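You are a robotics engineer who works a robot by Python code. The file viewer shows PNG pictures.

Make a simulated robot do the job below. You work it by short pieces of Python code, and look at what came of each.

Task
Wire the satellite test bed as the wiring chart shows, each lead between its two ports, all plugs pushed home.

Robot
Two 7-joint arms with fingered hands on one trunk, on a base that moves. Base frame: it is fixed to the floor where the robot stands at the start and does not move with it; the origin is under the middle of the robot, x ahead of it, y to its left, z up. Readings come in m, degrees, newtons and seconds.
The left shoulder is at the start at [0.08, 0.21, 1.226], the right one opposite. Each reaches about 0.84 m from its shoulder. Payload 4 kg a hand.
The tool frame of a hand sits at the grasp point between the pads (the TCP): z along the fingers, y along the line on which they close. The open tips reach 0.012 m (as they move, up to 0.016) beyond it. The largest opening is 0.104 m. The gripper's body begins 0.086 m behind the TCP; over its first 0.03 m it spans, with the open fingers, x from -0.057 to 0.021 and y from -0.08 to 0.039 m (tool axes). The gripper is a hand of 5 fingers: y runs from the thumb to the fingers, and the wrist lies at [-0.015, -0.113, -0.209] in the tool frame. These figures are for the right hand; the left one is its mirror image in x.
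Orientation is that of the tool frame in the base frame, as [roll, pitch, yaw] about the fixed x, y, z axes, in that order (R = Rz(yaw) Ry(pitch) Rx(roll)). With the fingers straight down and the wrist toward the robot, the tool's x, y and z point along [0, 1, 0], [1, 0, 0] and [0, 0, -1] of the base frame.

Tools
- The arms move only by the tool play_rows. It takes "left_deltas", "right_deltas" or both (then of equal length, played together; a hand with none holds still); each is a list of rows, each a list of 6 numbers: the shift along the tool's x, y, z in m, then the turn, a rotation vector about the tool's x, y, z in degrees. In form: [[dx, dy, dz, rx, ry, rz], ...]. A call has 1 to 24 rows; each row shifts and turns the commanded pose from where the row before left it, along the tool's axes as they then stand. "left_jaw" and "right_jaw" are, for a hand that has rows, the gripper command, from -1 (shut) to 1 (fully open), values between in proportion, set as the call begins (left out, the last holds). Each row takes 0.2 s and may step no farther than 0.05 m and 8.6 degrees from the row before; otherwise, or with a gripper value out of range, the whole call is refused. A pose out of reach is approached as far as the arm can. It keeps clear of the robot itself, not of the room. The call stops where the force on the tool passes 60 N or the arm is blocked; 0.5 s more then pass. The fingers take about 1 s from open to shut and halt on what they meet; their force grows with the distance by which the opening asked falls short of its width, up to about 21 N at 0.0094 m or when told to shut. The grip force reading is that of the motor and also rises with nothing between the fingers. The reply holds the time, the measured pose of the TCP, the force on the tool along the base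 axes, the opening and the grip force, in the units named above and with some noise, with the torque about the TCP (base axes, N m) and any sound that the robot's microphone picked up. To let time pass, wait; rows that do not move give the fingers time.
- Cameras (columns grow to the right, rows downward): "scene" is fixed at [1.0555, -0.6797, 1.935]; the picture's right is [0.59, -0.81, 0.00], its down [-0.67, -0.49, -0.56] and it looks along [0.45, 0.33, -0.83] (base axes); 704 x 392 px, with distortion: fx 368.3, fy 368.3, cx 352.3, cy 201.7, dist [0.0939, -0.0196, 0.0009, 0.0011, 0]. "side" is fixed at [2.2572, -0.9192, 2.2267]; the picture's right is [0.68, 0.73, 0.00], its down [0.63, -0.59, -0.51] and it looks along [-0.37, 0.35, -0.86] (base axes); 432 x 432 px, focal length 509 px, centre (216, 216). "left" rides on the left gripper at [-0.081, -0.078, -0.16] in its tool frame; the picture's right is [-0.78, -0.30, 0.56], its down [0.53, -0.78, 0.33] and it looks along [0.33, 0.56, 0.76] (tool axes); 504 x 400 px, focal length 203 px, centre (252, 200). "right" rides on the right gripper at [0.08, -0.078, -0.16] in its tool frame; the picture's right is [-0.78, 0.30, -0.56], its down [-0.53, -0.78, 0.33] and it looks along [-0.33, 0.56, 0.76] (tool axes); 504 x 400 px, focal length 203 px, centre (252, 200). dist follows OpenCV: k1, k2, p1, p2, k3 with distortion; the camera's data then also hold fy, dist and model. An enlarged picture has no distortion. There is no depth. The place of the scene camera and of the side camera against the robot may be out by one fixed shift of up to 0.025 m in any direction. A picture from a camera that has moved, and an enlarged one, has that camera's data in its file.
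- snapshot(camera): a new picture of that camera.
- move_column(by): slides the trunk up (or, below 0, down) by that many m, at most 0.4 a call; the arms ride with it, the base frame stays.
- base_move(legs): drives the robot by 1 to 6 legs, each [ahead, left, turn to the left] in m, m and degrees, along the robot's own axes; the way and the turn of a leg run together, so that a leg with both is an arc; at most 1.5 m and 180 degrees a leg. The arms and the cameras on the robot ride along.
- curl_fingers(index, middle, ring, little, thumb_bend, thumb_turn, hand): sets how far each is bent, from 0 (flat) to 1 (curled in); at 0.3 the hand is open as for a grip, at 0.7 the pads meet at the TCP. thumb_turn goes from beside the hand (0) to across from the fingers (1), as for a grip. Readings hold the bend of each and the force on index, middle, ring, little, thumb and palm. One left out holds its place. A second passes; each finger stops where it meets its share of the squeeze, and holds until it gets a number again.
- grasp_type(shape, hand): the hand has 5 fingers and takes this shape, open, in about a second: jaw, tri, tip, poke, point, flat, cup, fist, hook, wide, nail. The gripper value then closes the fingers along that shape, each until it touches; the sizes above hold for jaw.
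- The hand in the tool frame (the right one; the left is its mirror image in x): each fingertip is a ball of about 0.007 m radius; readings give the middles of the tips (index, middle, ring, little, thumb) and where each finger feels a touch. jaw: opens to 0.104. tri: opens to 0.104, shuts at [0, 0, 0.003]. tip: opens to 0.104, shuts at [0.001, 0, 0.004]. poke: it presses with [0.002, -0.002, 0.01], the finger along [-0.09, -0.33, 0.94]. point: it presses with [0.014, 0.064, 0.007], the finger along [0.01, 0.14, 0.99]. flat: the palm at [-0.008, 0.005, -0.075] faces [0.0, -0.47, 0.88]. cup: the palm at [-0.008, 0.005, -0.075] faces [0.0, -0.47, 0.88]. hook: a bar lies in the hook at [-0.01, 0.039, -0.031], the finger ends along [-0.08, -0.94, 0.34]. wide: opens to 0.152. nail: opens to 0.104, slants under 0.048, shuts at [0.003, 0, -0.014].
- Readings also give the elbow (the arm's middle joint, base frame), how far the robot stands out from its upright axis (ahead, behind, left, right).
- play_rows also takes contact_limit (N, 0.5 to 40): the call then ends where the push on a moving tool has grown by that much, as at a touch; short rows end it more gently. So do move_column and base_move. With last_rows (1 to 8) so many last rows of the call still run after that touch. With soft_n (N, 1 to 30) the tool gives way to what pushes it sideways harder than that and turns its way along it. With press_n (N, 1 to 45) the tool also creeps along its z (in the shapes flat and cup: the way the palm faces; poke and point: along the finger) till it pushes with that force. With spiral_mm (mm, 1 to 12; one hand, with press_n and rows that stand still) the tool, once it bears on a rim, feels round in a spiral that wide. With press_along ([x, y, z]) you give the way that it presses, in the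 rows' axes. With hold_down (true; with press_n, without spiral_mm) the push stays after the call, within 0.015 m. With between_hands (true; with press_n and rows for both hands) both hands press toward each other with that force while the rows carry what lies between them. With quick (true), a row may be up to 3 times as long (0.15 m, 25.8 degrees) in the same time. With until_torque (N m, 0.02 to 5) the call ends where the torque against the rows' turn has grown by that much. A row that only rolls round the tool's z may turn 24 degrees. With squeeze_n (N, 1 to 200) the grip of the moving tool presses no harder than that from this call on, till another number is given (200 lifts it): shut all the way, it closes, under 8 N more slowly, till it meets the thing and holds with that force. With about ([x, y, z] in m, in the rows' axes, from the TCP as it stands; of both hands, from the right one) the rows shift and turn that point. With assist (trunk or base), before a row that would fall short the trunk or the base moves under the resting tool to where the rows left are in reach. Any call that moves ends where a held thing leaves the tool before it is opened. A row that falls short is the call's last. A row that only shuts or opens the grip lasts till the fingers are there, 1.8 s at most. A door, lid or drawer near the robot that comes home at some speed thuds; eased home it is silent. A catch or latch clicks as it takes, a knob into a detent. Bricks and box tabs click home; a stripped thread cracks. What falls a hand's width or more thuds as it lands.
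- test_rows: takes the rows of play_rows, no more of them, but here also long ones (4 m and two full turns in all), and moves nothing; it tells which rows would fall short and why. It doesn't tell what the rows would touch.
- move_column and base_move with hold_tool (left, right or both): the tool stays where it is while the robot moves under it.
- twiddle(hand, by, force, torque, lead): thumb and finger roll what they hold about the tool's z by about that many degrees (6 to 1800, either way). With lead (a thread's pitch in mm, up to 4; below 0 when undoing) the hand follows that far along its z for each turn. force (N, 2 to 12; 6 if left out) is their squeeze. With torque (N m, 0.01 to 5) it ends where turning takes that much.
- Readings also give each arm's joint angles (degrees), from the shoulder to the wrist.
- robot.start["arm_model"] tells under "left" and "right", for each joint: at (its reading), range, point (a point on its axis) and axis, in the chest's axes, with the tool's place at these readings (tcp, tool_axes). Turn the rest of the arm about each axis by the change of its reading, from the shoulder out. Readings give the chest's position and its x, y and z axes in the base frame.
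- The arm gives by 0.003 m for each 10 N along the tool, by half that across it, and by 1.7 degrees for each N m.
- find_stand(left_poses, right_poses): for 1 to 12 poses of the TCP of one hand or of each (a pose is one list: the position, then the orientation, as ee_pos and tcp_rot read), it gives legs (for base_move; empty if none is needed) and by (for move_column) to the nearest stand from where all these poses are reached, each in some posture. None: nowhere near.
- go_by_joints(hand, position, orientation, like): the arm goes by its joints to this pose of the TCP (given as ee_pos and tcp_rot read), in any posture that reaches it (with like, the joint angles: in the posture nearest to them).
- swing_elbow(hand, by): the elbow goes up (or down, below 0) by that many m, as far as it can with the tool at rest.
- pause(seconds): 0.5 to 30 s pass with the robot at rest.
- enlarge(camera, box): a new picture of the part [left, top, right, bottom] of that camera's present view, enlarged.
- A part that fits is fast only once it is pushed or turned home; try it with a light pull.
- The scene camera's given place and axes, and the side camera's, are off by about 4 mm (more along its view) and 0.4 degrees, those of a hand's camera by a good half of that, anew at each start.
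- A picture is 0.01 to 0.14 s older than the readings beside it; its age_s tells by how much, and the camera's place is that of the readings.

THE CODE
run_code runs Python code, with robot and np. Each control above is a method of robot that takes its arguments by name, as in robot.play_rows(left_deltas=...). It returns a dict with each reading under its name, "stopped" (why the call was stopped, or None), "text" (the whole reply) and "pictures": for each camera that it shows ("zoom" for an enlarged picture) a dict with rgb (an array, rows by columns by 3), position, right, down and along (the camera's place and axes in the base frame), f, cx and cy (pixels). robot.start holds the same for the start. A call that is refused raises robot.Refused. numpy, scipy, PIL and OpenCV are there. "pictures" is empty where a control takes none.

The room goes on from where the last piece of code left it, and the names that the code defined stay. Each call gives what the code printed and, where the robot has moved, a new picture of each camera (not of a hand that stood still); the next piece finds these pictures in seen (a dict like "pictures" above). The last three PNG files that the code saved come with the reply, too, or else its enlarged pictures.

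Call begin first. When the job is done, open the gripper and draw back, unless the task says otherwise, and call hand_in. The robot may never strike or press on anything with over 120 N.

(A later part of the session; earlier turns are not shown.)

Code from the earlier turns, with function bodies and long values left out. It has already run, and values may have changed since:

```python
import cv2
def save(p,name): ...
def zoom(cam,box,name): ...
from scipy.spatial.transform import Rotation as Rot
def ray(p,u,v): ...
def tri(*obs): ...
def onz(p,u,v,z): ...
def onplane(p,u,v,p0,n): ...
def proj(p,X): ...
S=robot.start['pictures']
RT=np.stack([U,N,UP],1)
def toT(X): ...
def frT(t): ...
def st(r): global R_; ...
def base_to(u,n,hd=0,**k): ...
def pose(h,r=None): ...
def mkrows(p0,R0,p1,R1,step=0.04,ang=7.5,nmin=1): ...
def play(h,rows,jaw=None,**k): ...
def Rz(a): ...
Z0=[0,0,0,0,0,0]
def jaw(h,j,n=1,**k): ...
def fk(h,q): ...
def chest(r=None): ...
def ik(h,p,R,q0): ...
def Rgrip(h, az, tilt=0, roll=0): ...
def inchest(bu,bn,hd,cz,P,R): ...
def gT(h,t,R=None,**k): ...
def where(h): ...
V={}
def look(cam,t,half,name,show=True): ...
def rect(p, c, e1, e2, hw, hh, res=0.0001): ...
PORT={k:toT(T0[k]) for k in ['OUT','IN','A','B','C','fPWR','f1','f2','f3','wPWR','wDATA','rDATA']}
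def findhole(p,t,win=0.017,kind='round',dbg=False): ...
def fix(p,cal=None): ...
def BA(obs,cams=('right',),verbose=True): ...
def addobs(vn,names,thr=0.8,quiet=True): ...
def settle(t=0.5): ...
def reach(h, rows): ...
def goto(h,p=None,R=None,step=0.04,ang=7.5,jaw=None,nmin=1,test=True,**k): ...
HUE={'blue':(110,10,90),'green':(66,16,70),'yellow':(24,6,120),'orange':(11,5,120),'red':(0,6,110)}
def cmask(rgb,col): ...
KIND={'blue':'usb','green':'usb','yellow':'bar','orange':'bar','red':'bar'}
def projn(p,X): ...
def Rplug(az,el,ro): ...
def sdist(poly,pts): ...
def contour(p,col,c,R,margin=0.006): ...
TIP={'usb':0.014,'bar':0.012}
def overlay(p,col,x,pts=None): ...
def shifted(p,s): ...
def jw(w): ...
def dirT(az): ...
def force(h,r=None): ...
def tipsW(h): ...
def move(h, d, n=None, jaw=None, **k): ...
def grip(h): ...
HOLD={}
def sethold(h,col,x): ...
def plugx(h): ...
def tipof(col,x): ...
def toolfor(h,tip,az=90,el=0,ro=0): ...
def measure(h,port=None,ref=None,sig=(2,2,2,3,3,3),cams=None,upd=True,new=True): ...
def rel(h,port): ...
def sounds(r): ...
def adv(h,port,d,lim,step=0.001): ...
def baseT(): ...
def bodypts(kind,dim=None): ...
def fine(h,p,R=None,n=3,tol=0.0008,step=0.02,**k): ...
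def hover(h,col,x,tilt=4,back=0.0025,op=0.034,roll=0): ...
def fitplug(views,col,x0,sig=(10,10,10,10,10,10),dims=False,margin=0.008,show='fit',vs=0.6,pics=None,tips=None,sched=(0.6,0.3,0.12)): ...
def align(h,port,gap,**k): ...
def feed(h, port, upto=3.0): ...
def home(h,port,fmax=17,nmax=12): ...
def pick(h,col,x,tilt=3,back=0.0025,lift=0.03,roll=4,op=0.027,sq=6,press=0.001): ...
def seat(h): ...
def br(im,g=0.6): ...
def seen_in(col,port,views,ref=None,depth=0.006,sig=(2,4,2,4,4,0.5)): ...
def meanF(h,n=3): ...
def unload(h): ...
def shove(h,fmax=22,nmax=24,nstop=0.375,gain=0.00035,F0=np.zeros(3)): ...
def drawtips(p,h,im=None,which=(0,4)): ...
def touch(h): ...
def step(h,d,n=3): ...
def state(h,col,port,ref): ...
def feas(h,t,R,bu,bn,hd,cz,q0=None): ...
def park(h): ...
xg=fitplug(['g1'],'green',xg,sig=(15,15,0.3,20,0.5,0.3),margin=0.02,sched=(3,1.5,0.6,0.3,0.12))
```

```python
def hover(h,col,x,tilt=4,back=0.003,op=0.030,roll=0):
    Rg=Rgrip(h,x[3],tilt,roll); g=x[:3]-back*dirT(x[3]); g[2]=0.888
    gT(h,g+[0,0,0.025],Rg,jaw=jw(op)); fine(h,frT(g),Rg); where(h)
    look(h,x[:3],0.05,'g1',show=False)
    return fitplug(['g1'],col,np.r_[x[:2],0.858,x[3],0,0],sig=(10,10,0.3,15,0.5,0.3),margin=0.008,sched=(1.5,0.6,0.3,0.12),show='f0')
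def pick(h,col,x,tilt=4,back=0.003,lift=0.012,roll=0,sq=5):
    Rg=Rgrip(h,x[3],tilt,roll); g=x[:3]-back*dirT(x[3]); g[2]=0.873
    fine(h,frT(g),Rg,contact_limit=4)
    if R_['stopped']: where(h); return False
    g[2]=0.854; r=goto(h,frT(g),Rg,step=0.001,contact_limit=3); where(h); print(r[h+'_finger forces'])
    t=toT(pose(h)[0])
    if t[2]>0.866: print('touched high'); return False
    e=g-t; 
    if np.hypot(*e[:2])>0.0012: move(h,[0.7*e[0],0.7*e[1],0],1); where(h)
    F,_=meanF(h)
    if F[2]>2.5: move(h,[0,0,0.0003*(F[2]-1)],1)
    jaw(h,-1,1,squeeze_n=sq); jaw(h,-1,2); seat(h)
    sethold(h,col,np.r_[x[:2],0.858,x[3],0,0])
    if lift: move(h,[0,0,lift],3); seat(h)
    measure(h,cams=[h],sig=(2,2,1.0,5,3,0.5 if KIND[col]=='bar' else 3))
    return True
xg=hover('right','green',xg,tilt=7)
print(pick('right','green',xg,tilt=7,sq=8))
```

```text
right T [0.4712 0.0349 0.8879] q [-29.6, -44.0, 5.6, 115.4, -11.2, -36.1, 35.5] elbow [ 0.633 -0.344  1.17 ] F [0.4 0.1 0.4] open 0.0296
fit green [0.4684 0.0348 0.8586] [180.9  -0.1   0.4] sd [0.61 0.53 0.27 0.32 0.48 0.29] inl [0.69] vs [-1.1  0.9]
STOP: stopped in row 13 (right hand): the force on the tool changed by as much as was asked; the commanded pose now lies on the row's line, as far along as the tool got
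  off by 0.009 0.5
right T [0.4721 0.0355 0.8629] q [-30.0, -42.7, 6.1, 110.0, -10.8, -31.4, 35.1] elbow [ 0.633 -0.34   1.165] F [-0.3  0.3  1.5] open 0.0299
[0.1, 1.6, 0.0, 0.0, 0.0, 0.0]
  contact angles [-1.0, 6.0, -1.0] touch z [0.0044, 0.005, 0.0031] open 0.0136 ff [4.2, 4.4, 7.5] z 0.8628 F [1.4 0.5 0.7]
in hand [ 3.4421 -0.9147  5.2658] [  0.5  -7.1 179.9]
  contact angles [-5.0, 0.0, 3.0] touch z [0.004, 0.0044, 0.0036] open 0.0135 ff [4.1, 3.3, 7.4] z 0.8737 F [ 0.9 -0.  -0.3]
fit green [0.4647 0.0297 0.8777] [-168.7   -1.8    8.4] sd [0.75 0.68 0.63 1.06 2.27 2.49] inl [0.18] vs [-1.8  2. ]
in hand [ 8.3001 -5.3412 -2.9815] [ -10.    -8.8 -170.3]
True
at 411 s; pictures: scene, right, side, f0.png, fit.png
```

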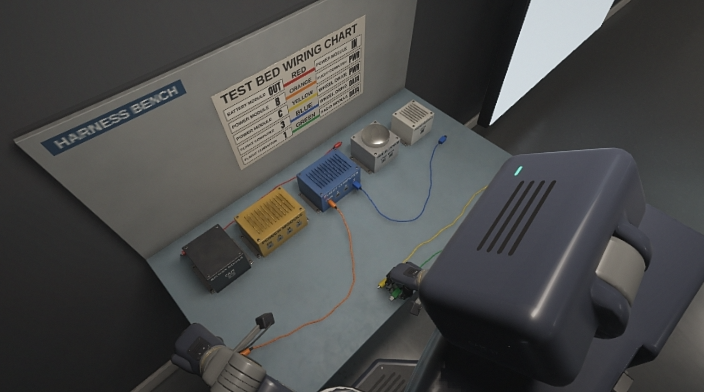

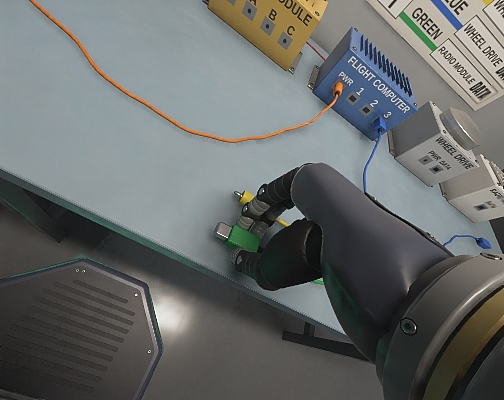

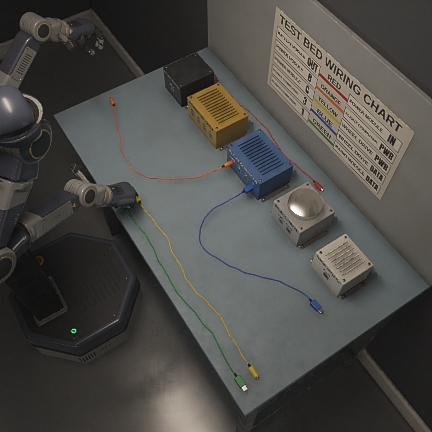

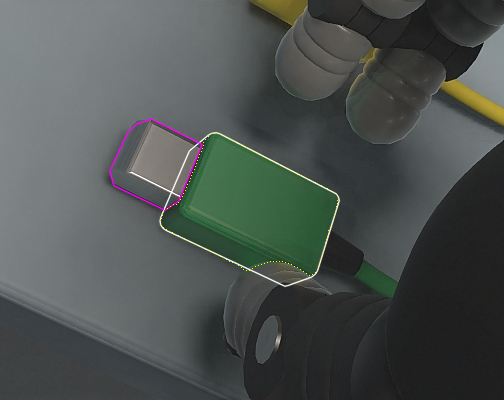

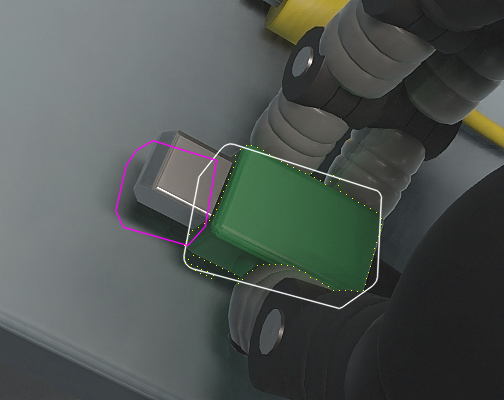

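```python
hsv=cv2.cvtColor(cv2.GaussianBlur(V['m_right']['rgb'],(0,0),1.5),cv2.COLOR_RGB2HSV); print([hsv[v,u].tolist() for u,v in [(290,220),(215,250),(200,250),(235,160),(360,215),(340,280),(350,190),(340,175),(260,275),(280,155),(200,275)]])
HUE['green']=(66,14,105)
HOLD['right']=('green',np.array([3.4421,-0.9147,5.2658])*1e-3,Rot.from_euler('ZYX',[0.5,-7.1,179.9],degrees=True).as_matrix())
x=measure('right',cams=['right'],sig=(2,2,1.0,5,3,3),new=False)
```

```text
[[65, 132, 79], [69, 114, 47], [68, 112, 50], [69, 85, 42], [66, 142, 54], [67, 146, 54], [50, 40, 38], [63, 64, 48], [42, 27, 48], [25, 28, 55], [77, 56, 41]]
fit green [0.4685 0.0351 0.8696] [-178.5    0.     2. ] sd [0.81 0.78 0.8  1.07 2.12 2.1 ] inl [0.52] vs [-0.3  0.3]
in hand [ 3.3615 -0.0267  4.5399] [  -0.    -7.2 -177.9]
at 411 s; pictures: fit.png
```

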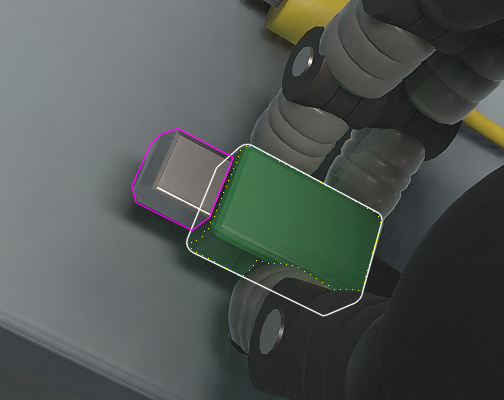

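```python
gT('right',[0.48,0.06,0.95],Rgrip('right',175,7,0),step=0.02,ang=5)
gT('right',[0.575,0.28,0.95],Rgrip('right',100,7,0),step=0.02,ang=5); where('right'); seat('right')
jaw('right',-1,2,squeeze_n=14)
align('right','f1',0.035); where('right'); seat('right')
gT('left',[0.22,0.27,1.0],Rgrip('left',-10,0,30))
gT('left',[0.345,0.345,0.94],Rgrip('left',-22,0,45)); settle(); where('left')
x=measure('right','f1',sig=(2,2,2,4,4,4))
```

```text
right T [0.5742 0.2771 0.9501] q [-12.3, 19.1, 5.1, 81.6, -38.3, -91.2, 85.6] elbow [ 0.502 -0.074  1.083] F [-0.1 -0.4 -0.5] open 0.0132
  contact angles [4.0, -5.0, -7.0] touch z [0.0041, 0.004, 0.0024] open 0.0132 ff [3.8, 3.8, 7.6] z 0.9501 F [-0.1 -0.4 -0.5]
aligned [  0.  -34.    0.2] [90.1 -0.3  0.2]
right T [0.5709 0.3378 0.8945] q [-12.3, 33.7, 5.6, 50.0, -42.7, -84.4, 104.3] elbow [ 0.49  -0.003  1.11 ] F [-0.1 -0.  -1.2] open 0.0136
  contact angles [-14.0, -5.0, -11.0] touch z [0.0035, 0.0035, 0.0022] open 0.0136 ff [6.9, 6.5, 13.4] z 0.8945 F [-0.1 -0.  -1.2]
left T [0.3475 0.3453 0.9376] q [107.1, -14.5, -117.3, 64.8, -48.0, 12.3, 33.3] elbow [ 0.174 -0.145  1.077] F [-0.3 -0.9 -0.5] open 0.0164
hole f1 seen by left 0.92 [ 1.   0.  -0.3]
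fit green [0.5718 0.3393 0.8881] [91.4  0.5 -2.9] sd [0.46 0.38 0.31 0.53 0.74 0.69] inl [0.43, 0.43] vs [ 0.1  1.  -0.  -0.1]
in hand [1.6905 0.3948 5.6069] [ -1.3  -6.3 179.2]
tip - port (mm) [  0.2 -36.4  -1.8]
at 425 s; pictures: scene, right, left, side, fit.png
```

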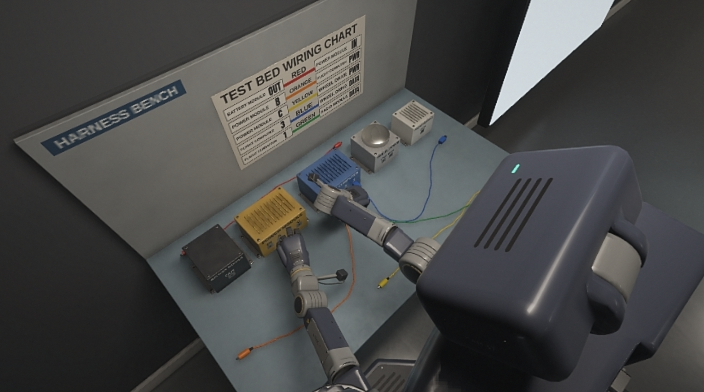

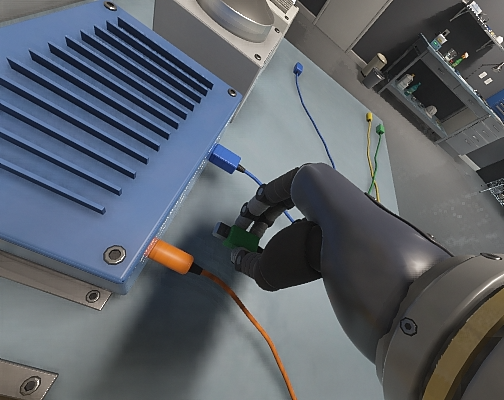

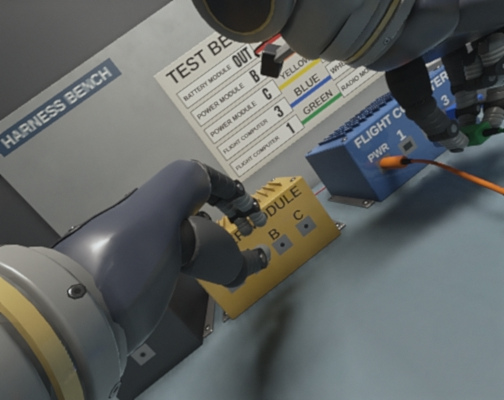

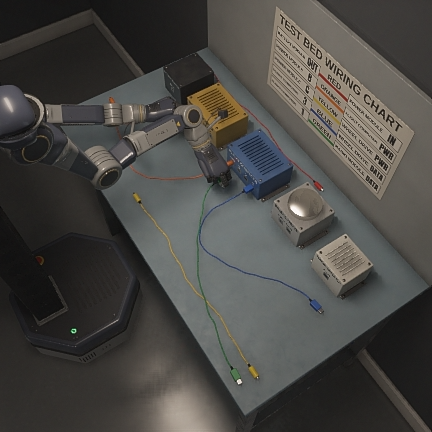

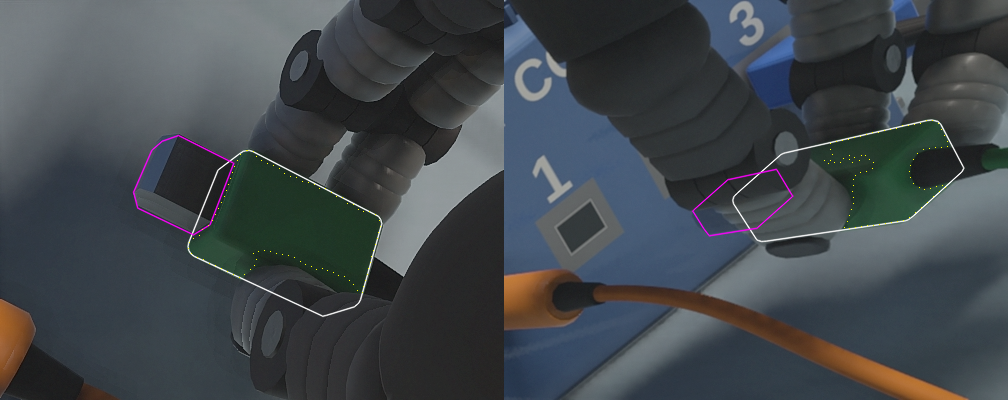

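```python
def feed(h,port,upto=3.0,fstop=5):
    for k in range(16):
        e=rel(h,port)
        if e[1]>=upto-0.5: return True
        dn=min(3.0,max(1.5,upto-e[1])); g=0.35 if e[1]<-1.0 else 0
        r=move(h,[-g*e[0]*1e-3,dn*1e-3,-g*e[2]*1e-3],3,contact_limit=4); F=force(h)
        print(' feed',rel(h,port),'F',F.round(1),sounds(r))
        if r['stopped'] or F[1]<-fstop: return False
def home(h,port,fmax=15,nmax=12,gain=0.0002):
    F=force(h)
    for k in range(nmax):
        lat=np.where(abs(F)>1.0,F,0)*gain; p,R=pose(h); dd=R.T@RT@np.array([lat[0],0.002,lat[2]])
        r=play(h,[[float(v) for v in dd]+[0,0,0],Z0,Z0]); F=force(h); s=sounds(r)
        print(' home',rel(h,port),'F',F.round(1),s,r[h+'_opening'],[r[h+'_finger forces'][j] for j in(0,1,4)])
        if s: return True
        if F[1]<-fmax or r['stopped'] or rel(h,port)[1]>TIP[KIND[HOLD[h][0]]]*1000+3: return False
    return False
align('right','f1',0.010)
ok=feed('right','f1',6); print(ok)
x=measure('right','f1',None,upd=False,sig=(2,3,2,2,2,2))
```

```text
aligned [-0.4 -9.8  0. ] [90.2 -0.  -0.2]
 feed [-0.8 -8.7  1.3] F [ 0.6  0.2 -0.1] []
 feed [-0.1 -7.1  0.3] F [ 0.1 -0.5 -1.2] []
 feed [-0.4 -2.8  0.1] F [-0.3  0.8 -1.2] []
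 feed [-0.9  1.6 -0.2] F [ 0.1 -1.1 -0.7] []
 feed [0.5 3.3 0.2] F [ 0.6 -3.8  0. ] []
 feed [-0.1  5.3 -0.6] F [ 0.8 -5.1  0.3] []
False
hole f1 seen by left 0.29 [ 0.9 -0.   6.5]
fit green [0.5702 0.3801 0.8906] [89.1  0.6 -0.1] sd [0.66 0.58 0.73 0.91 1.01 0.74] inl [0.24, 0.35] vs [ 0.5 -0.3 -0.   0.6]
tip - port (mm) [-0.3  4.5  0.8]
at 433 s; pictures: scene, right, side, fit.png
```

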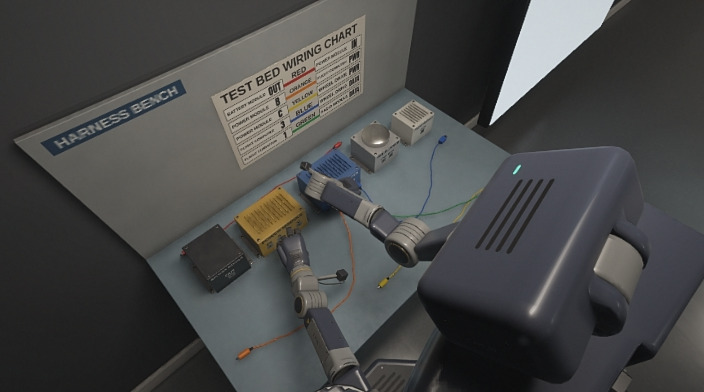

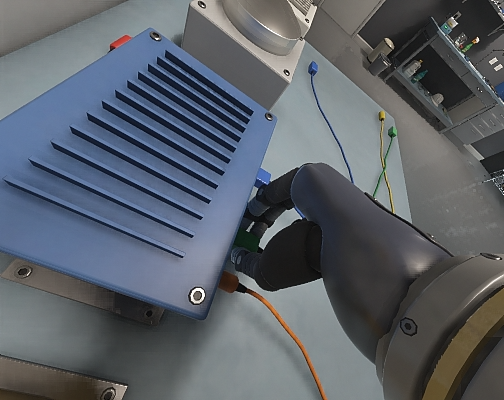

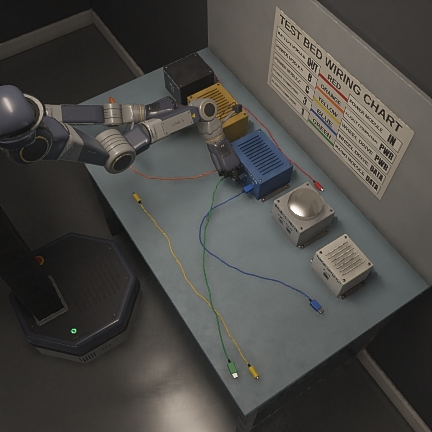

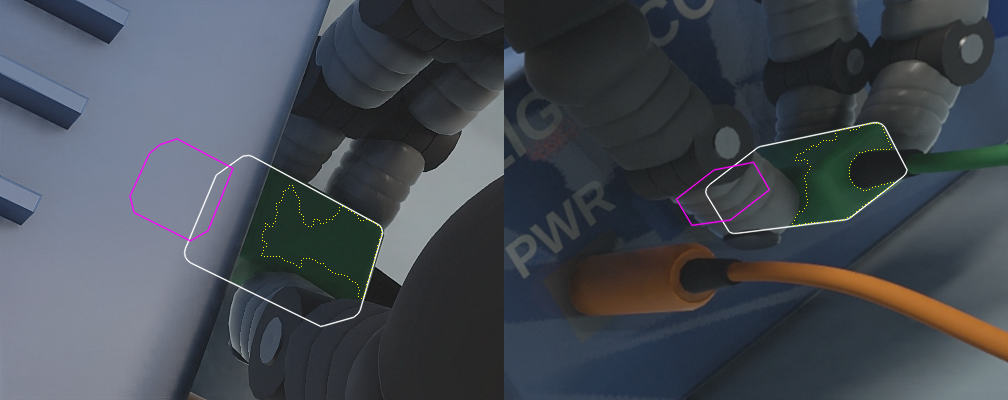

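```python
jaw('right',-1,2,squeeze_n=200); seat('right')
ok=home('right','f1',nmax=14); print(ok)
x=measure('right','f1',None,upd=False,sig=(2,3,2,2,2,2))
```

```text
contact angles [3.0, -14.0, 1.0] touch z [0.004, 0.0028, 0.0029] open 0.0122 ff [10.0, 10.0, 18.9] z 0.8954 F [ 1.5 -3.3  1.1]
 home [ 0.7  6.4 -0. ] F [ 1.  -4.7  1.3] [] 0.0122 [9.9, 10.1, 19.4]
 home [-0.1  9.   1.2] F [ 1.5 -4.6 -0.1] [] 0.0121 [10.0, 10.2, 19.0]
 home [ 0.6  9.3 -0. ] F [ 0.7 -7.2  0.8] [] 0.012 [9.6, 10.6, 19.7]
 home [ 1.  10.   0.9] F [ 1.1 -9.4  0.7] [] 0.012 [9.6, 11.1, 19.9]
 home [ 1.2 11.  -0.9] F [  0.7 -10.4   1.5] [] 0.012 [10.1, 11.1, 20.2]
 home [ 3.  11.8 -0.1] F [  1.8 -11.9   1.5] [] 0.0119 [10.9, 11.0, 21.1]
 home [ 1.4 15.1  0.6] F [  0.7 -10.7  -0.6] ['heard: snap'] 0.0118 [13.0, 10.4, 20.9]
True
hole f1 seen by left 0.09 [-0.1 -0.   6.5]
fit green [0.5719 0.3884 0.8911] [91.7 -0.9 -0.2] sd [0.65 0.58 0.72 0.74 0.81 0.59] inl [0.39, 0.39] vs [ 0.6 -0.4 -0.2  0.6]
tip - port (mm) [ 0.1 12.7  0.6]
at 438 s; pictures: scene, right, side, fit.png
```

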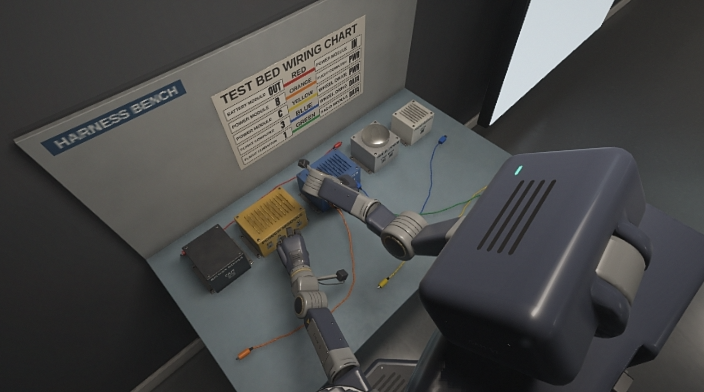

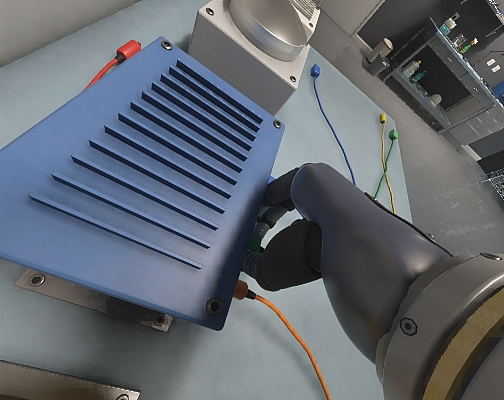

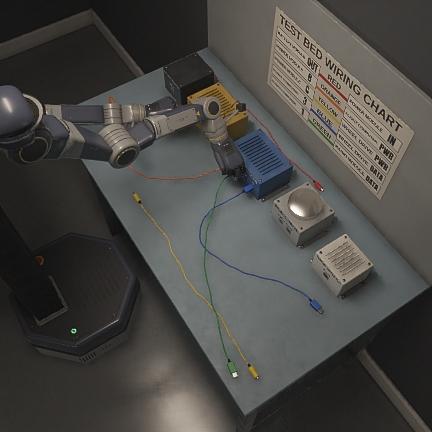

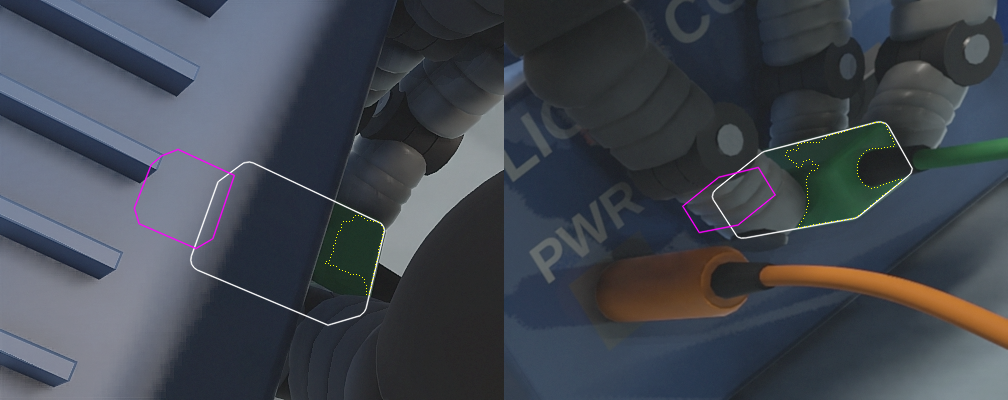

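```python
def release(h,op=0.023,port=None):
    unload(h)
    jaw(h,jw(op),2); grip(h); print(force(h).round(1))
    move(h,[0,-0.004,0.02],4,contact_limit=4)
    if R_['stopped']: return
    move(h,[0,-0.03,0.025],3)
    if port:
        t=PORT[port]; gT(h,[t[0],0.34,0.94],Rgrip(h,90,22,0)); look(h,t+[0,-0.012,0],0.04,'chk')
step('right',[0,0.0015,0])
release('right',0.023,'f1')
```

```text
step [0.5719 0.3889 0.8961] F [ -0.7 -14.2   1.1] [] 0.0122
  unload F [  0.1 -12.3   1.4] [0.5733 0.3894 0.8946] []
  unload F [-0.6 -5.6 -0.7] [0.5731 0.3889 0.8947] []
  unload F [ 0.8 -3.1 -0.8] [0.5714 0.3896 0.8964] []
  unload F [-1.8 -1.8 -1.9] [0.5715 0.3892 0.8964] []
right open 0.0223 gf 0.1 [0.2, 0.0, 0.0, 0.0, 0.0, 0.0] [[0.0083, 0.0197, 0.0037], [-0.0101, 0.0171, 0.004], [-0.0004, -0.0185, 0.0023]]
[0.8 0.4 0. ]
at 448 s; pictures: scene, right, side, chk.png
```

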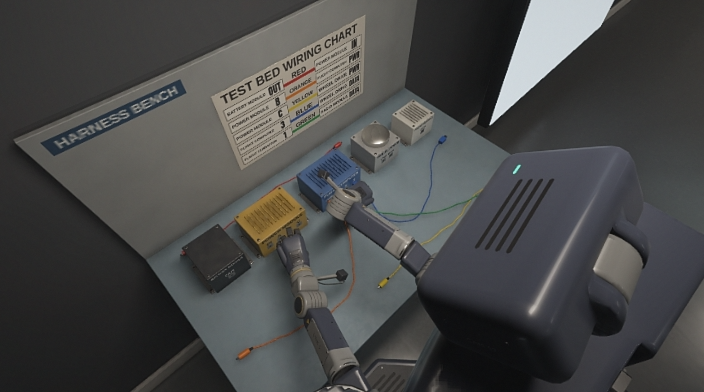

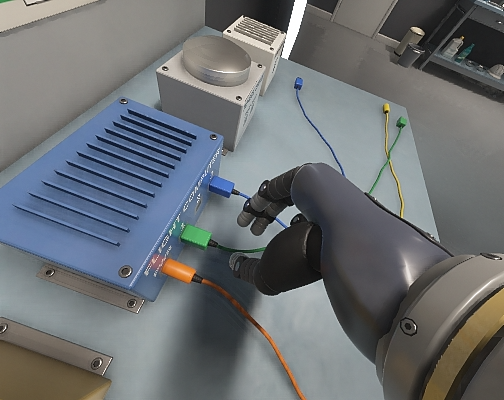

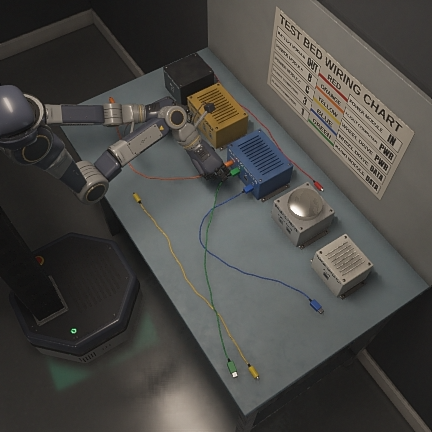

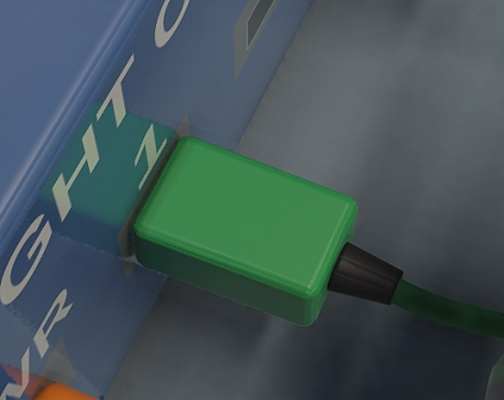

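```python
qr=[-12,34,6,50,-42,-84,104]
for port in ['B','C']:
    for bu,bn,hd in [(0.2,-0.27,20),(0.22,-0.26,12),(0.17,-0.28,15)]:
        print(port,bu,bn,hd,feas('right',PORT[port]+[0,-0.015,0.005],Rgrip('right',90,5,0),bu,bn,hd,1.32,qr),feas('left',PORT[port]+[-0.225,-0.06,0.05],Rgrip('left',-22,0,45),bu,bn,hd,1.32))
park('left'); park('right')
r=base_to(0.20,-0.27,18); st(robot.move_column(by=-0.05)); where('left'); where('right')
xy=np.array([0.467,0.086,0.858,188,0,0])
gT('right',[0.505,0.10,0.95],Rgrip('right',185,5,0)); settle(); where('right')
look('right',xy[:3],0.05,'g1')
hsv=cv2.cvtColor(cv2.GaussianBlur(V['g1']['rgb'],(0,0),1.5),cv2.COLOR_RGB2HSV); print(hsv[200,250])
xy=fitplug(['g1'],'yellow',xy,sig=(15,15,0.3,20,0.5,0.3),margin=0.02,sched=(3,1.5,0.6,0.3,0.12))
```

```text
B 0.2 -0.27 20 (array([  2.,  45.,  10.,  43., -44., -91., 103.]), np.float64(0.0)) (array([ 105.,  -44.,  -90.,   62., -122.,   33.,   65.]), np.float64(3.22))
B 0.22 -0.26 12 (array([ -8.,  51.,   8.,  32., -43., -90., 110.]), np.float64(0.0)) (array([ 105.,  -35.,  -90.,   71., -117.,   34.,   73.]), np.float64(2.78))
B 0.17 -0.28 15 (array([  1.,  50.,   8.,  34., -44., -87., 104.]), np.float64(0.0)) (array([ 105.,  -43.,  -90.,   63., -118.,   29.,   64.]), np.float64(3.27))
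C 0.2 -0.27 20 (array([  6.,  43.,  11.,  46., -45., -89.,  99.]), np.float64(0.0)) (array([ 105.,  -46.,  -90.,   58., -121.,   31.,   61.]), np.float64(2.4))
C 0.22 -0.26 12 (array([ -4.,  49.,   8.,  37., -43., -89., 105.]), np.float64(0.0)) (array([ 105.,  -38.,  -90.,   68., -118.,   32.,   70.]), np.float64(1.91))
C 0.17 -0.28 15 (array([  5.,  49.,   9.,  37., -44., -85., 100.]), np.float64(0.0)) (array([ 105.,  -46.,  -90.,   59., -116.,   27.,   58.]), np.float64(2.65))
Traceback (most recent call last):
  File "code73", line 6, in <module>
    park('left'); park('right')
    ~~~~^^^^^^^^
  File "code66", line 5, in park
    o=Rz(hd)@np.array([s*0.29,0.43,0]); gT(h,[b[0]+o[0],b[1]+o[1],1.07],Rgrip(h,90+s*75+hd,0,15))
                                        ~~^^^^^^^^^^^^^^^^^^^^^^^^^^^^^^^^^^^^^^^^^^^^^^^^^^^^^^^
  File "code14", line 2, in gT
    def gT(h,t,R=None,**k): return goto(h,frT(t),R,**k)
                                   ~~~~^^^^^^^^^^^^^^^^
  File "code22", line 11, in goto
    if not ok: raise Exception('not in reach: '+txt)
               ^^^^^^^^^^^^^^^^^^^^^^^^^^^^^^^^^^^^^
Exception: not in reach: left hand would fall short: row 7, 8, 9 (row 7: joint 1, 2, 5 at its end (1 is at the shoulder); short by 0.029 m and 4.0 degrees; another posture of the arm reaches the last pose; with assist the robot looks for a place from which the rows are in reach)
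left fingertips at the last pose, as now bent (base frame): [[1.048, -0.3, 1.071], [1.031, -0.301, 1.071], [1.018, -0.339, 1.122], [1.007, -0.343, 1.129], [1.042, -0.33, 1.064]]
at 450 s; pictures: scene, left, side
```

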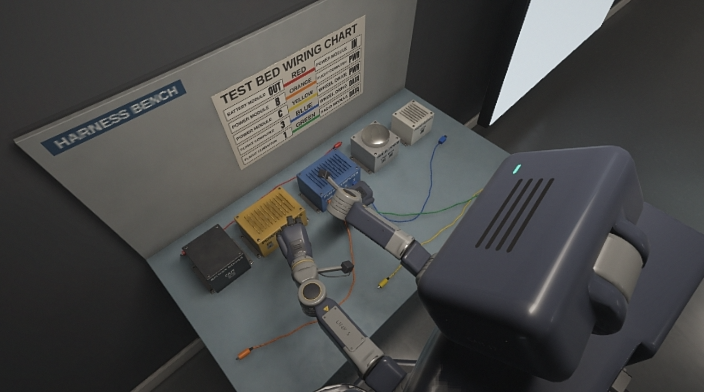

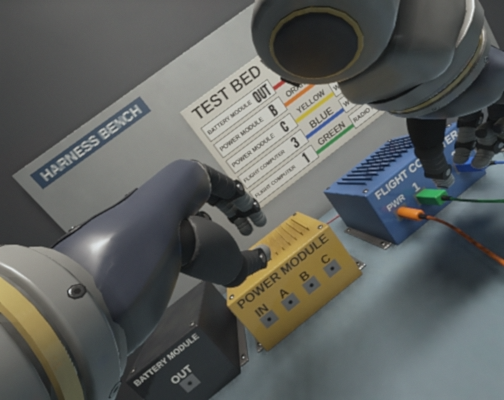

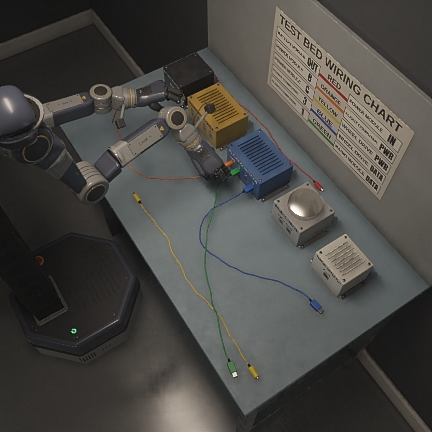

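```python
def byj(h,t,R,like=None):
    kw={} if like is None else {'like':[float(v) for v in like]}
    r=st(robot.go_by_joints(hand=h,position=[float(v) for v in frT(t)],orientation=[float(v) for v in Rot.from_matrix(R).as_euler('xyz',degrees=True)],**kw)); print('byj',r['stopped']); where(h); return r
park('right'); where('left')
gT('left',[0.25,0.25,1.12],Rgrip('left',-10,0,25)); where('left')
try: park('left')
except Exception as ex:
    print(str(ex)[:150]); byj('left',[0.03,0.2,1.12],Rgrip('left',15,0,15),[52,-7,-33,126,1,-68,-6])
where('left')
```

```text
left T [0.3485 0.3246 1.0216] q [83.8, -28.7, -82.3, 85.7, -120.8, 20.5, 89.8] elbow [ 0.248 -0.183  1.11 ] F [ 0.2 -0.1 -0.5] open 0.0164
Traceback (most recent call last):
  File "code74", line 6, in <module>
    gT('left',[0.25,0.25,1.12],Rgrip('left',-10,0,25)); where('left')
    ~~^^^^^^^^^^^^^^^^^^^^^^^^^^^^^^^^^^^^^^^^^^^^^^^^
  File "code14", line 2, in gT
    def gT(h,t,R=None,**k): return goto(h,frT(t),R,**k)
                                   ~~~~^^^^^^^^^^^^^^^^
  File "code22", line 11, in goto
    if not ok: raise Exception('not in reach: '+txt)
               ^^^^^^^^^^^^^^^^^^^^^^^^^^^^^^^^^^^^^
Exception: not in reach: left hand would fall short: row 3, 4 (row 3: joint 2, 5 at its end (1 is at the shoulder); short by 0.011 m and 2.0 degrees; another posture of the arm reaches the last pose; with assist the robot looks for a place from which the rows are in reach)
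left fingertips at the last pose, as now bent (base frame): [[1.282, -0.297, 1.123], [1.265, -0.291, 1.123], [1.235, -0.328, 1.167], [1.223, -0.328, 1.173], [1.264, -0.32, 1.111]]
at 454 s; pictures: scene, right, side
```

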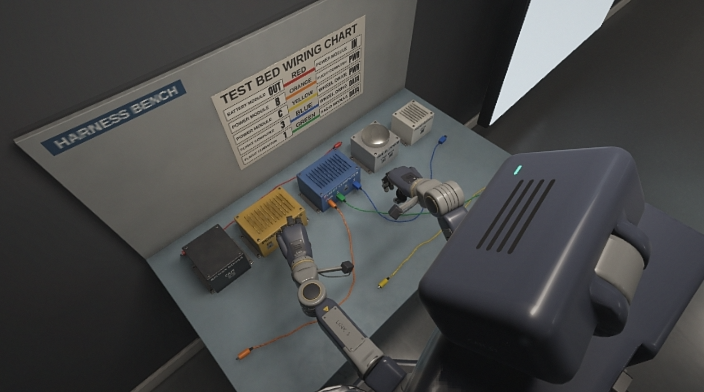

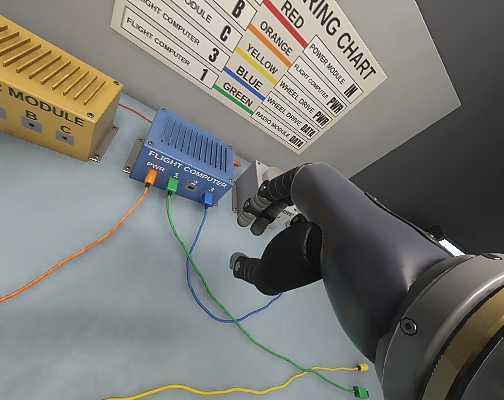

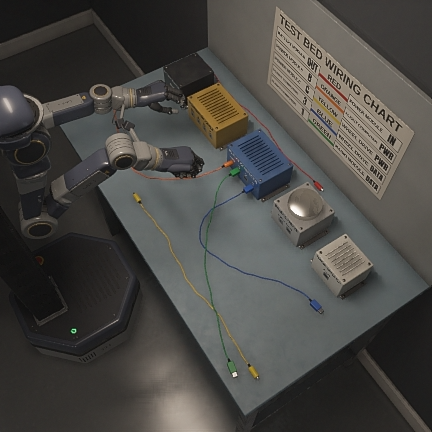

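```python
QP={'left':[52,-7,-33,126,1,-68,-6],'right':[-52,-12,60,126,1,-68,13]}
st(robot.move_column(by=0.08)); r=base_to(0.25,-0.45,0); where('left')
b=baseT(); byj('left',[b[0]-0.29,b[1]+0.43,1.15],Rgrip('left',15,0,15),QP['left'])
r=base_to(0.21,-0.40,18); r=base_to(0.20,-0.275,18); st(robot.move_column(by=-0.13)); where('left'); where('right'); print(R_['chest position'])
xy=np.array([0.467,0.086,0.858,188,0,0])
gT('right',[0.505,0.10,0.95],Rgrip('right',185,5,0)); settle(); where('right')
look('right',xy[:3],0.05,'g1')
hsv=cv2.cvtColor(cv2.GaussianBlur(V['g1']['rgb'],(0,0),1.5),cv2.COLOR_RGB2HSV); print(hsv[200,250])
xy=fitplug(['g1'],'yellow',xy,sig=(15,15,0.3,20,0.5,0.3),margin=0.02,sched=(3,1.5,0.6,0.3,0.12))
```

```text
base [ 0.2464 -0.4532] -0.01999999999999602 None
left T [0.282  0.1008 1.1006] q [83.8, -28.5, -82.4, 85.5, -120.4, 20.4, 89.6] elbow [ 0.179 -0.404  1.192] F [-0.4  0.9  0.4] open 0.0164
byj None
left T [-0.0445 -0.0231  1.1484] q [50.4, -9.9, -30.9, 127.7, 0.5, -67.3, -7.1] elbow [ 0.084 -0.419  1.16 ] F [-0.4  0.7  0.8] open 0.0164
base [ 0.2131 -0.3952] 17.680000000000007 None
base [ 0.197  -0.2753] 17.680000000000007 None
left T [-0.2112  0.0414  1.0197] q [51.2, -9.8, -31.8, 127.7, 0.3, -67.4, -6.8] elbow [ 0.031 -0.297  1.031] F [-0.3  0.   0. ] open 0.0164
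right T [0.3423 0.224  1.0211] q [-0.6, -6.8, 15.2, 126.8, 0.7, -68.4, 1.3] elbow [ 0.386 -0.187  1.028] F [-0.1 -0.7  0.4] open 0.0234
[1.1253, -0.8105, 1.3228]
right T [0.5049 0.1035 0.9497] q [17.1, -10.6, 49.4, 118.5, 39.2, -89.0, -42.8] elbow [ 0.357 -0.201  1.029] F [ 0.3 -0.   0.3] open 0.0234
[ 24 203 152]
fit yellow [0.4679 0.0849 0.8585] [180.1   0.6  -0.1] sd [0.59 0.5  0.28 0.21 0.43 0.3 ] inl [1.0] vs [-1.   0.8]
at 470 s; pictures: scene, right, left, side, g1.png, fit.png
```

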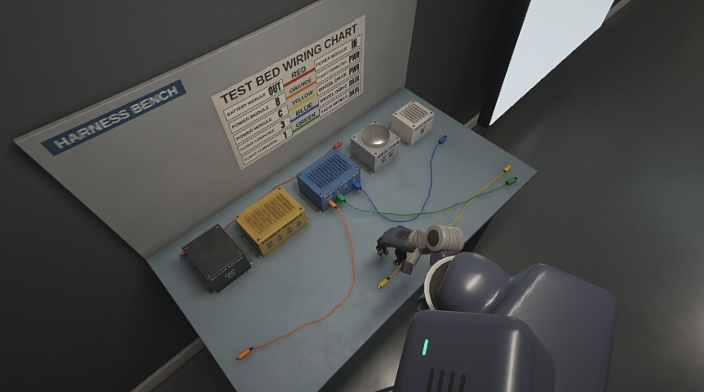

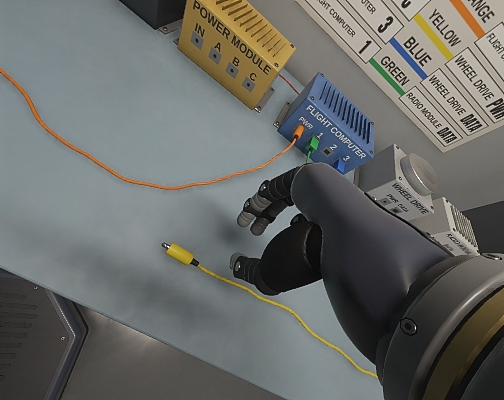

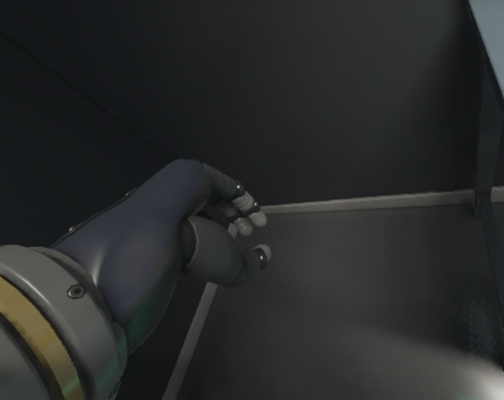

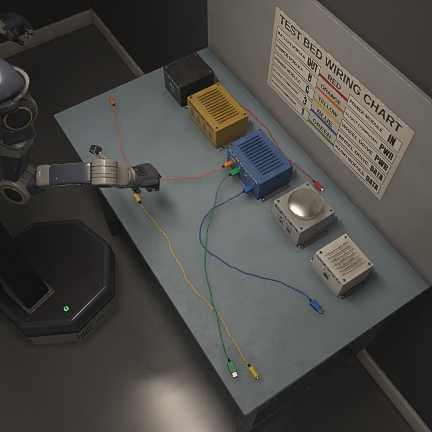

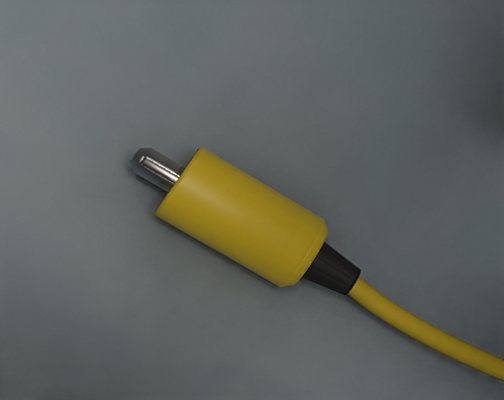

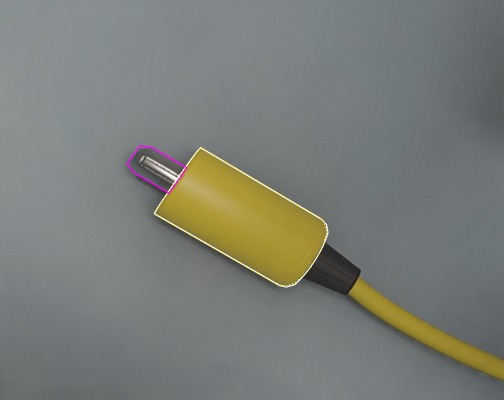

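```python
HUE['yellow']=(25,3,140)
xy=hover('right','yellow',xy,tilt=4,op=0.028)
print(pick('right','yellow',xy,tilt=4,back=0.0035,sq=5))
settle(3); seat('right')
```

```text
right T [0.4714 0.0846 0.8877] q [19.5, -28.6, 31.6, 116.9, 37.4, -62.2, -33.7] elbow [ 0.359 -0.29   1.067] F [-0.2 -0.3  0. ] open 0.027
fit yellow [0.468  0.0855 0.8583] [179.  -0.  -0.] sd [0.66 0.59 0.29 0.31 0.5  0.3 ] inl [0.65] vs [-0.5  0.4]
STOP: stopped in row 14 (right hand): the force on the tool changed by as much as was asked; the commanded pose now lies on the row's line, as far along as the tool got
  off by 0.0085 0.4
right T [0.4735 0.0862 0.8622] q [19.9, -29.2, 29.4, 112.5, 37.1, -56.3, -34.4] elbow [ 0.358 -0.295  1.069] F [-0.8  0.5  1.5] open 0.0274
[0.1, 1.6, 0.1, 0.0, 0.0, 0.1]
right T [0.472  0.0853 0.862 ] q [20.0, -29.4, 29.1, 112.7, 37.0, -56.2, -34.1] elbow [ 0.358 -0.293  1.067] F [ 0.7 -0.1  1.6] open 0.0274
  contact angles [3.0, -1.0, -3.0] touch z [0.0049, 0.0046, 0.003] open 0.0112 ff [2.6, 2.3, 4.5] z 0.8618 F [ 0.6 -0.5  0.1]
in hand [ 3.5834 -0.0044  4.0464] [  -0.4   -3.8 -180. ]
  contact angles [-1.0, -21.0, 0.0] touch z [0.0045, 0.0025, 0.0033] open 0.0111 ff [2.1, 2.2, 4.3] z 0.8747 F [-0.1 -0.4 -0.2]
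fit yellow [0.4662 0.0811 0.8737] [184.3   0.7  -0.1] sd [0.86 0.76 0.79 1.32 2.76 0.5 ] inl [0.26] vs [-0.6  0.5]
in hand [ 5.4066 -2.1148  1.3745] [  -5.7   -3.1 -179.7]
True
  contact angles [4.0, 0.0, -7.0] touch z [0.005, 0.0042, 0.0027] open 0.0111 ff [2.3, 2.1, 4.5] z 0.8762 F [ 0.8  0.6 -0.5]
at 486 s; pictures: scene, right, side, f0.png, fit.png
```

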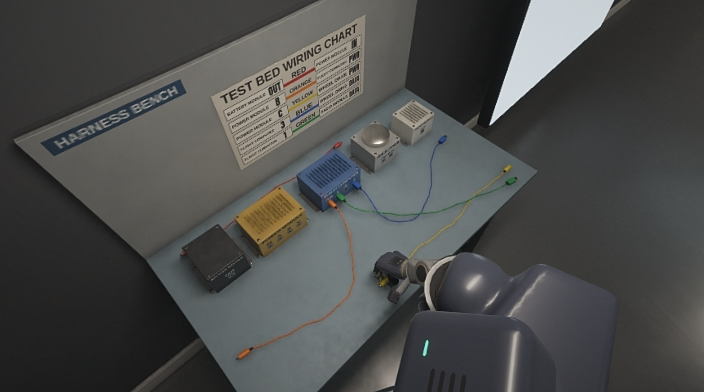

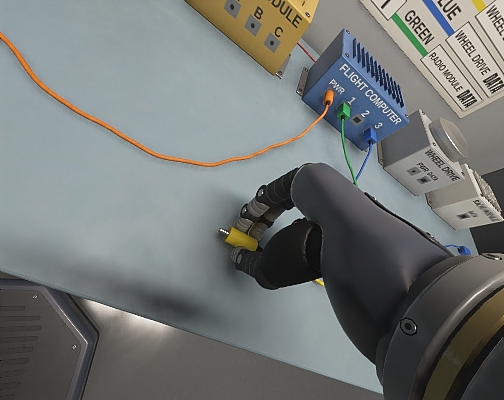

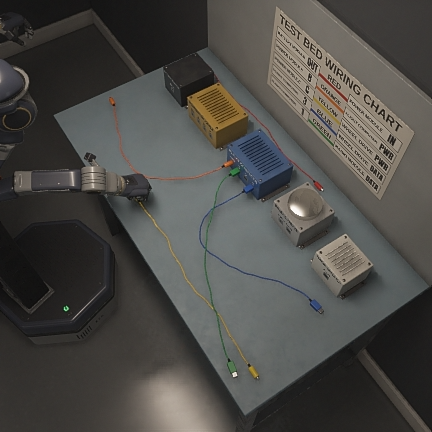

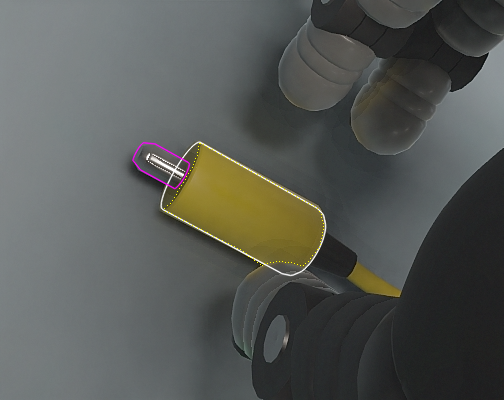

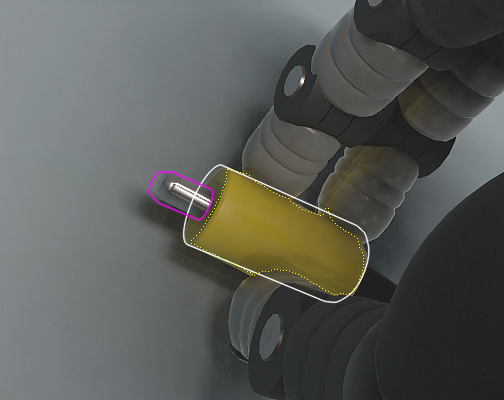

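```python
HOLD['right']=('yellow',np.array([3.8,-0.5,3.8])*1e-3,Rot.from_euler('ZYX',[-2,-3.8,180],degrees=True).as_matrix())
gT('right',[0.47,0.10,0.94],Rgrip('right',170,4,0),step=0.015,ang=5)
gT('right',[0.41,0.27,0.94],Rgrip('right',105,4,0),step=0.012,ang=5); where('right'); seat('right')
align('right','C',0.035); where('right'); seat('right')
gT('left',[0.05,0.22,1.0],Rgrip('left',0,0,25))
gT('left',[0.19,0.31,0.955],Rgrip('left',-18,0,36)); settle(); where('left')
x=measure('right','C',sig=(1.5,1.5,1.5,4,4,0.5))
save(br(np.hstack([V['m_right']['rgb'],V['m_left']['rgb']]),0.8),'t.png')
```

```text
right T [0.4102 0.2714 0.9421] q [9.9, 18.2, -3.2, 91.4, -36.2, -100.2, 77.5] elbow [ 0.363 -0.061  1.031] F [ 0.  -0.6 -0.8] open 0.0112
  contact angles [6.0, 3.0, 9.0] touch z [0.0052, 0.0045, 0.0026] open 0.0112 ff [2.4, 2.1, 4.6] z 0.9421 F [ 0.  -0.6 -0.8]
aligned [  1.5 -34.9   0.5] [90.2  0.1 -0.4]
right T [0.405  0.3419 0.8925] q [7.2, 35.1, -0.1, 57.7, -37.4, -96.7, 100.5] elbow [0.345 0.02  1.068] F [ 0.4 -0.1  0.5] open 0.0095
  contact angles [-2.0, 0.0, 9.0] touch z [0.0044, 0.0042, 0.0043] open 0.0095 ff [1.8, 2.1, 3.8] z 0.8925 F [ 0.4 -0.1  0.5]
left T [0.1893 0.3114 0.9555] q [-4.2, 30.4, -55.5, 68.3, -26.2, -22.9, 54.2] elbow [-0.074 -0.125  1.06 ] F [0.3 0.3 0.7] open 0.0164
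hole C seen by left 0.92 [ 1.1 -0.   2.5]
fit yellow [0.405  0.345  0.8854] [89.9 -1.4 -0.4] sd [0.48 0.49 0.44 0.93 1.34 0.5 ] inl [0.24, 0.35] vs [-0.1  0.6 -0.  -0.1]
in hand [2.9709 0.1386 6.5556] [ -1.7  -5.2 180. ]
tip - port (mm) [  2.  -35.8  -3.8]
at 499 s; pictures: scene, right, left, side, fit.png, t.png
```

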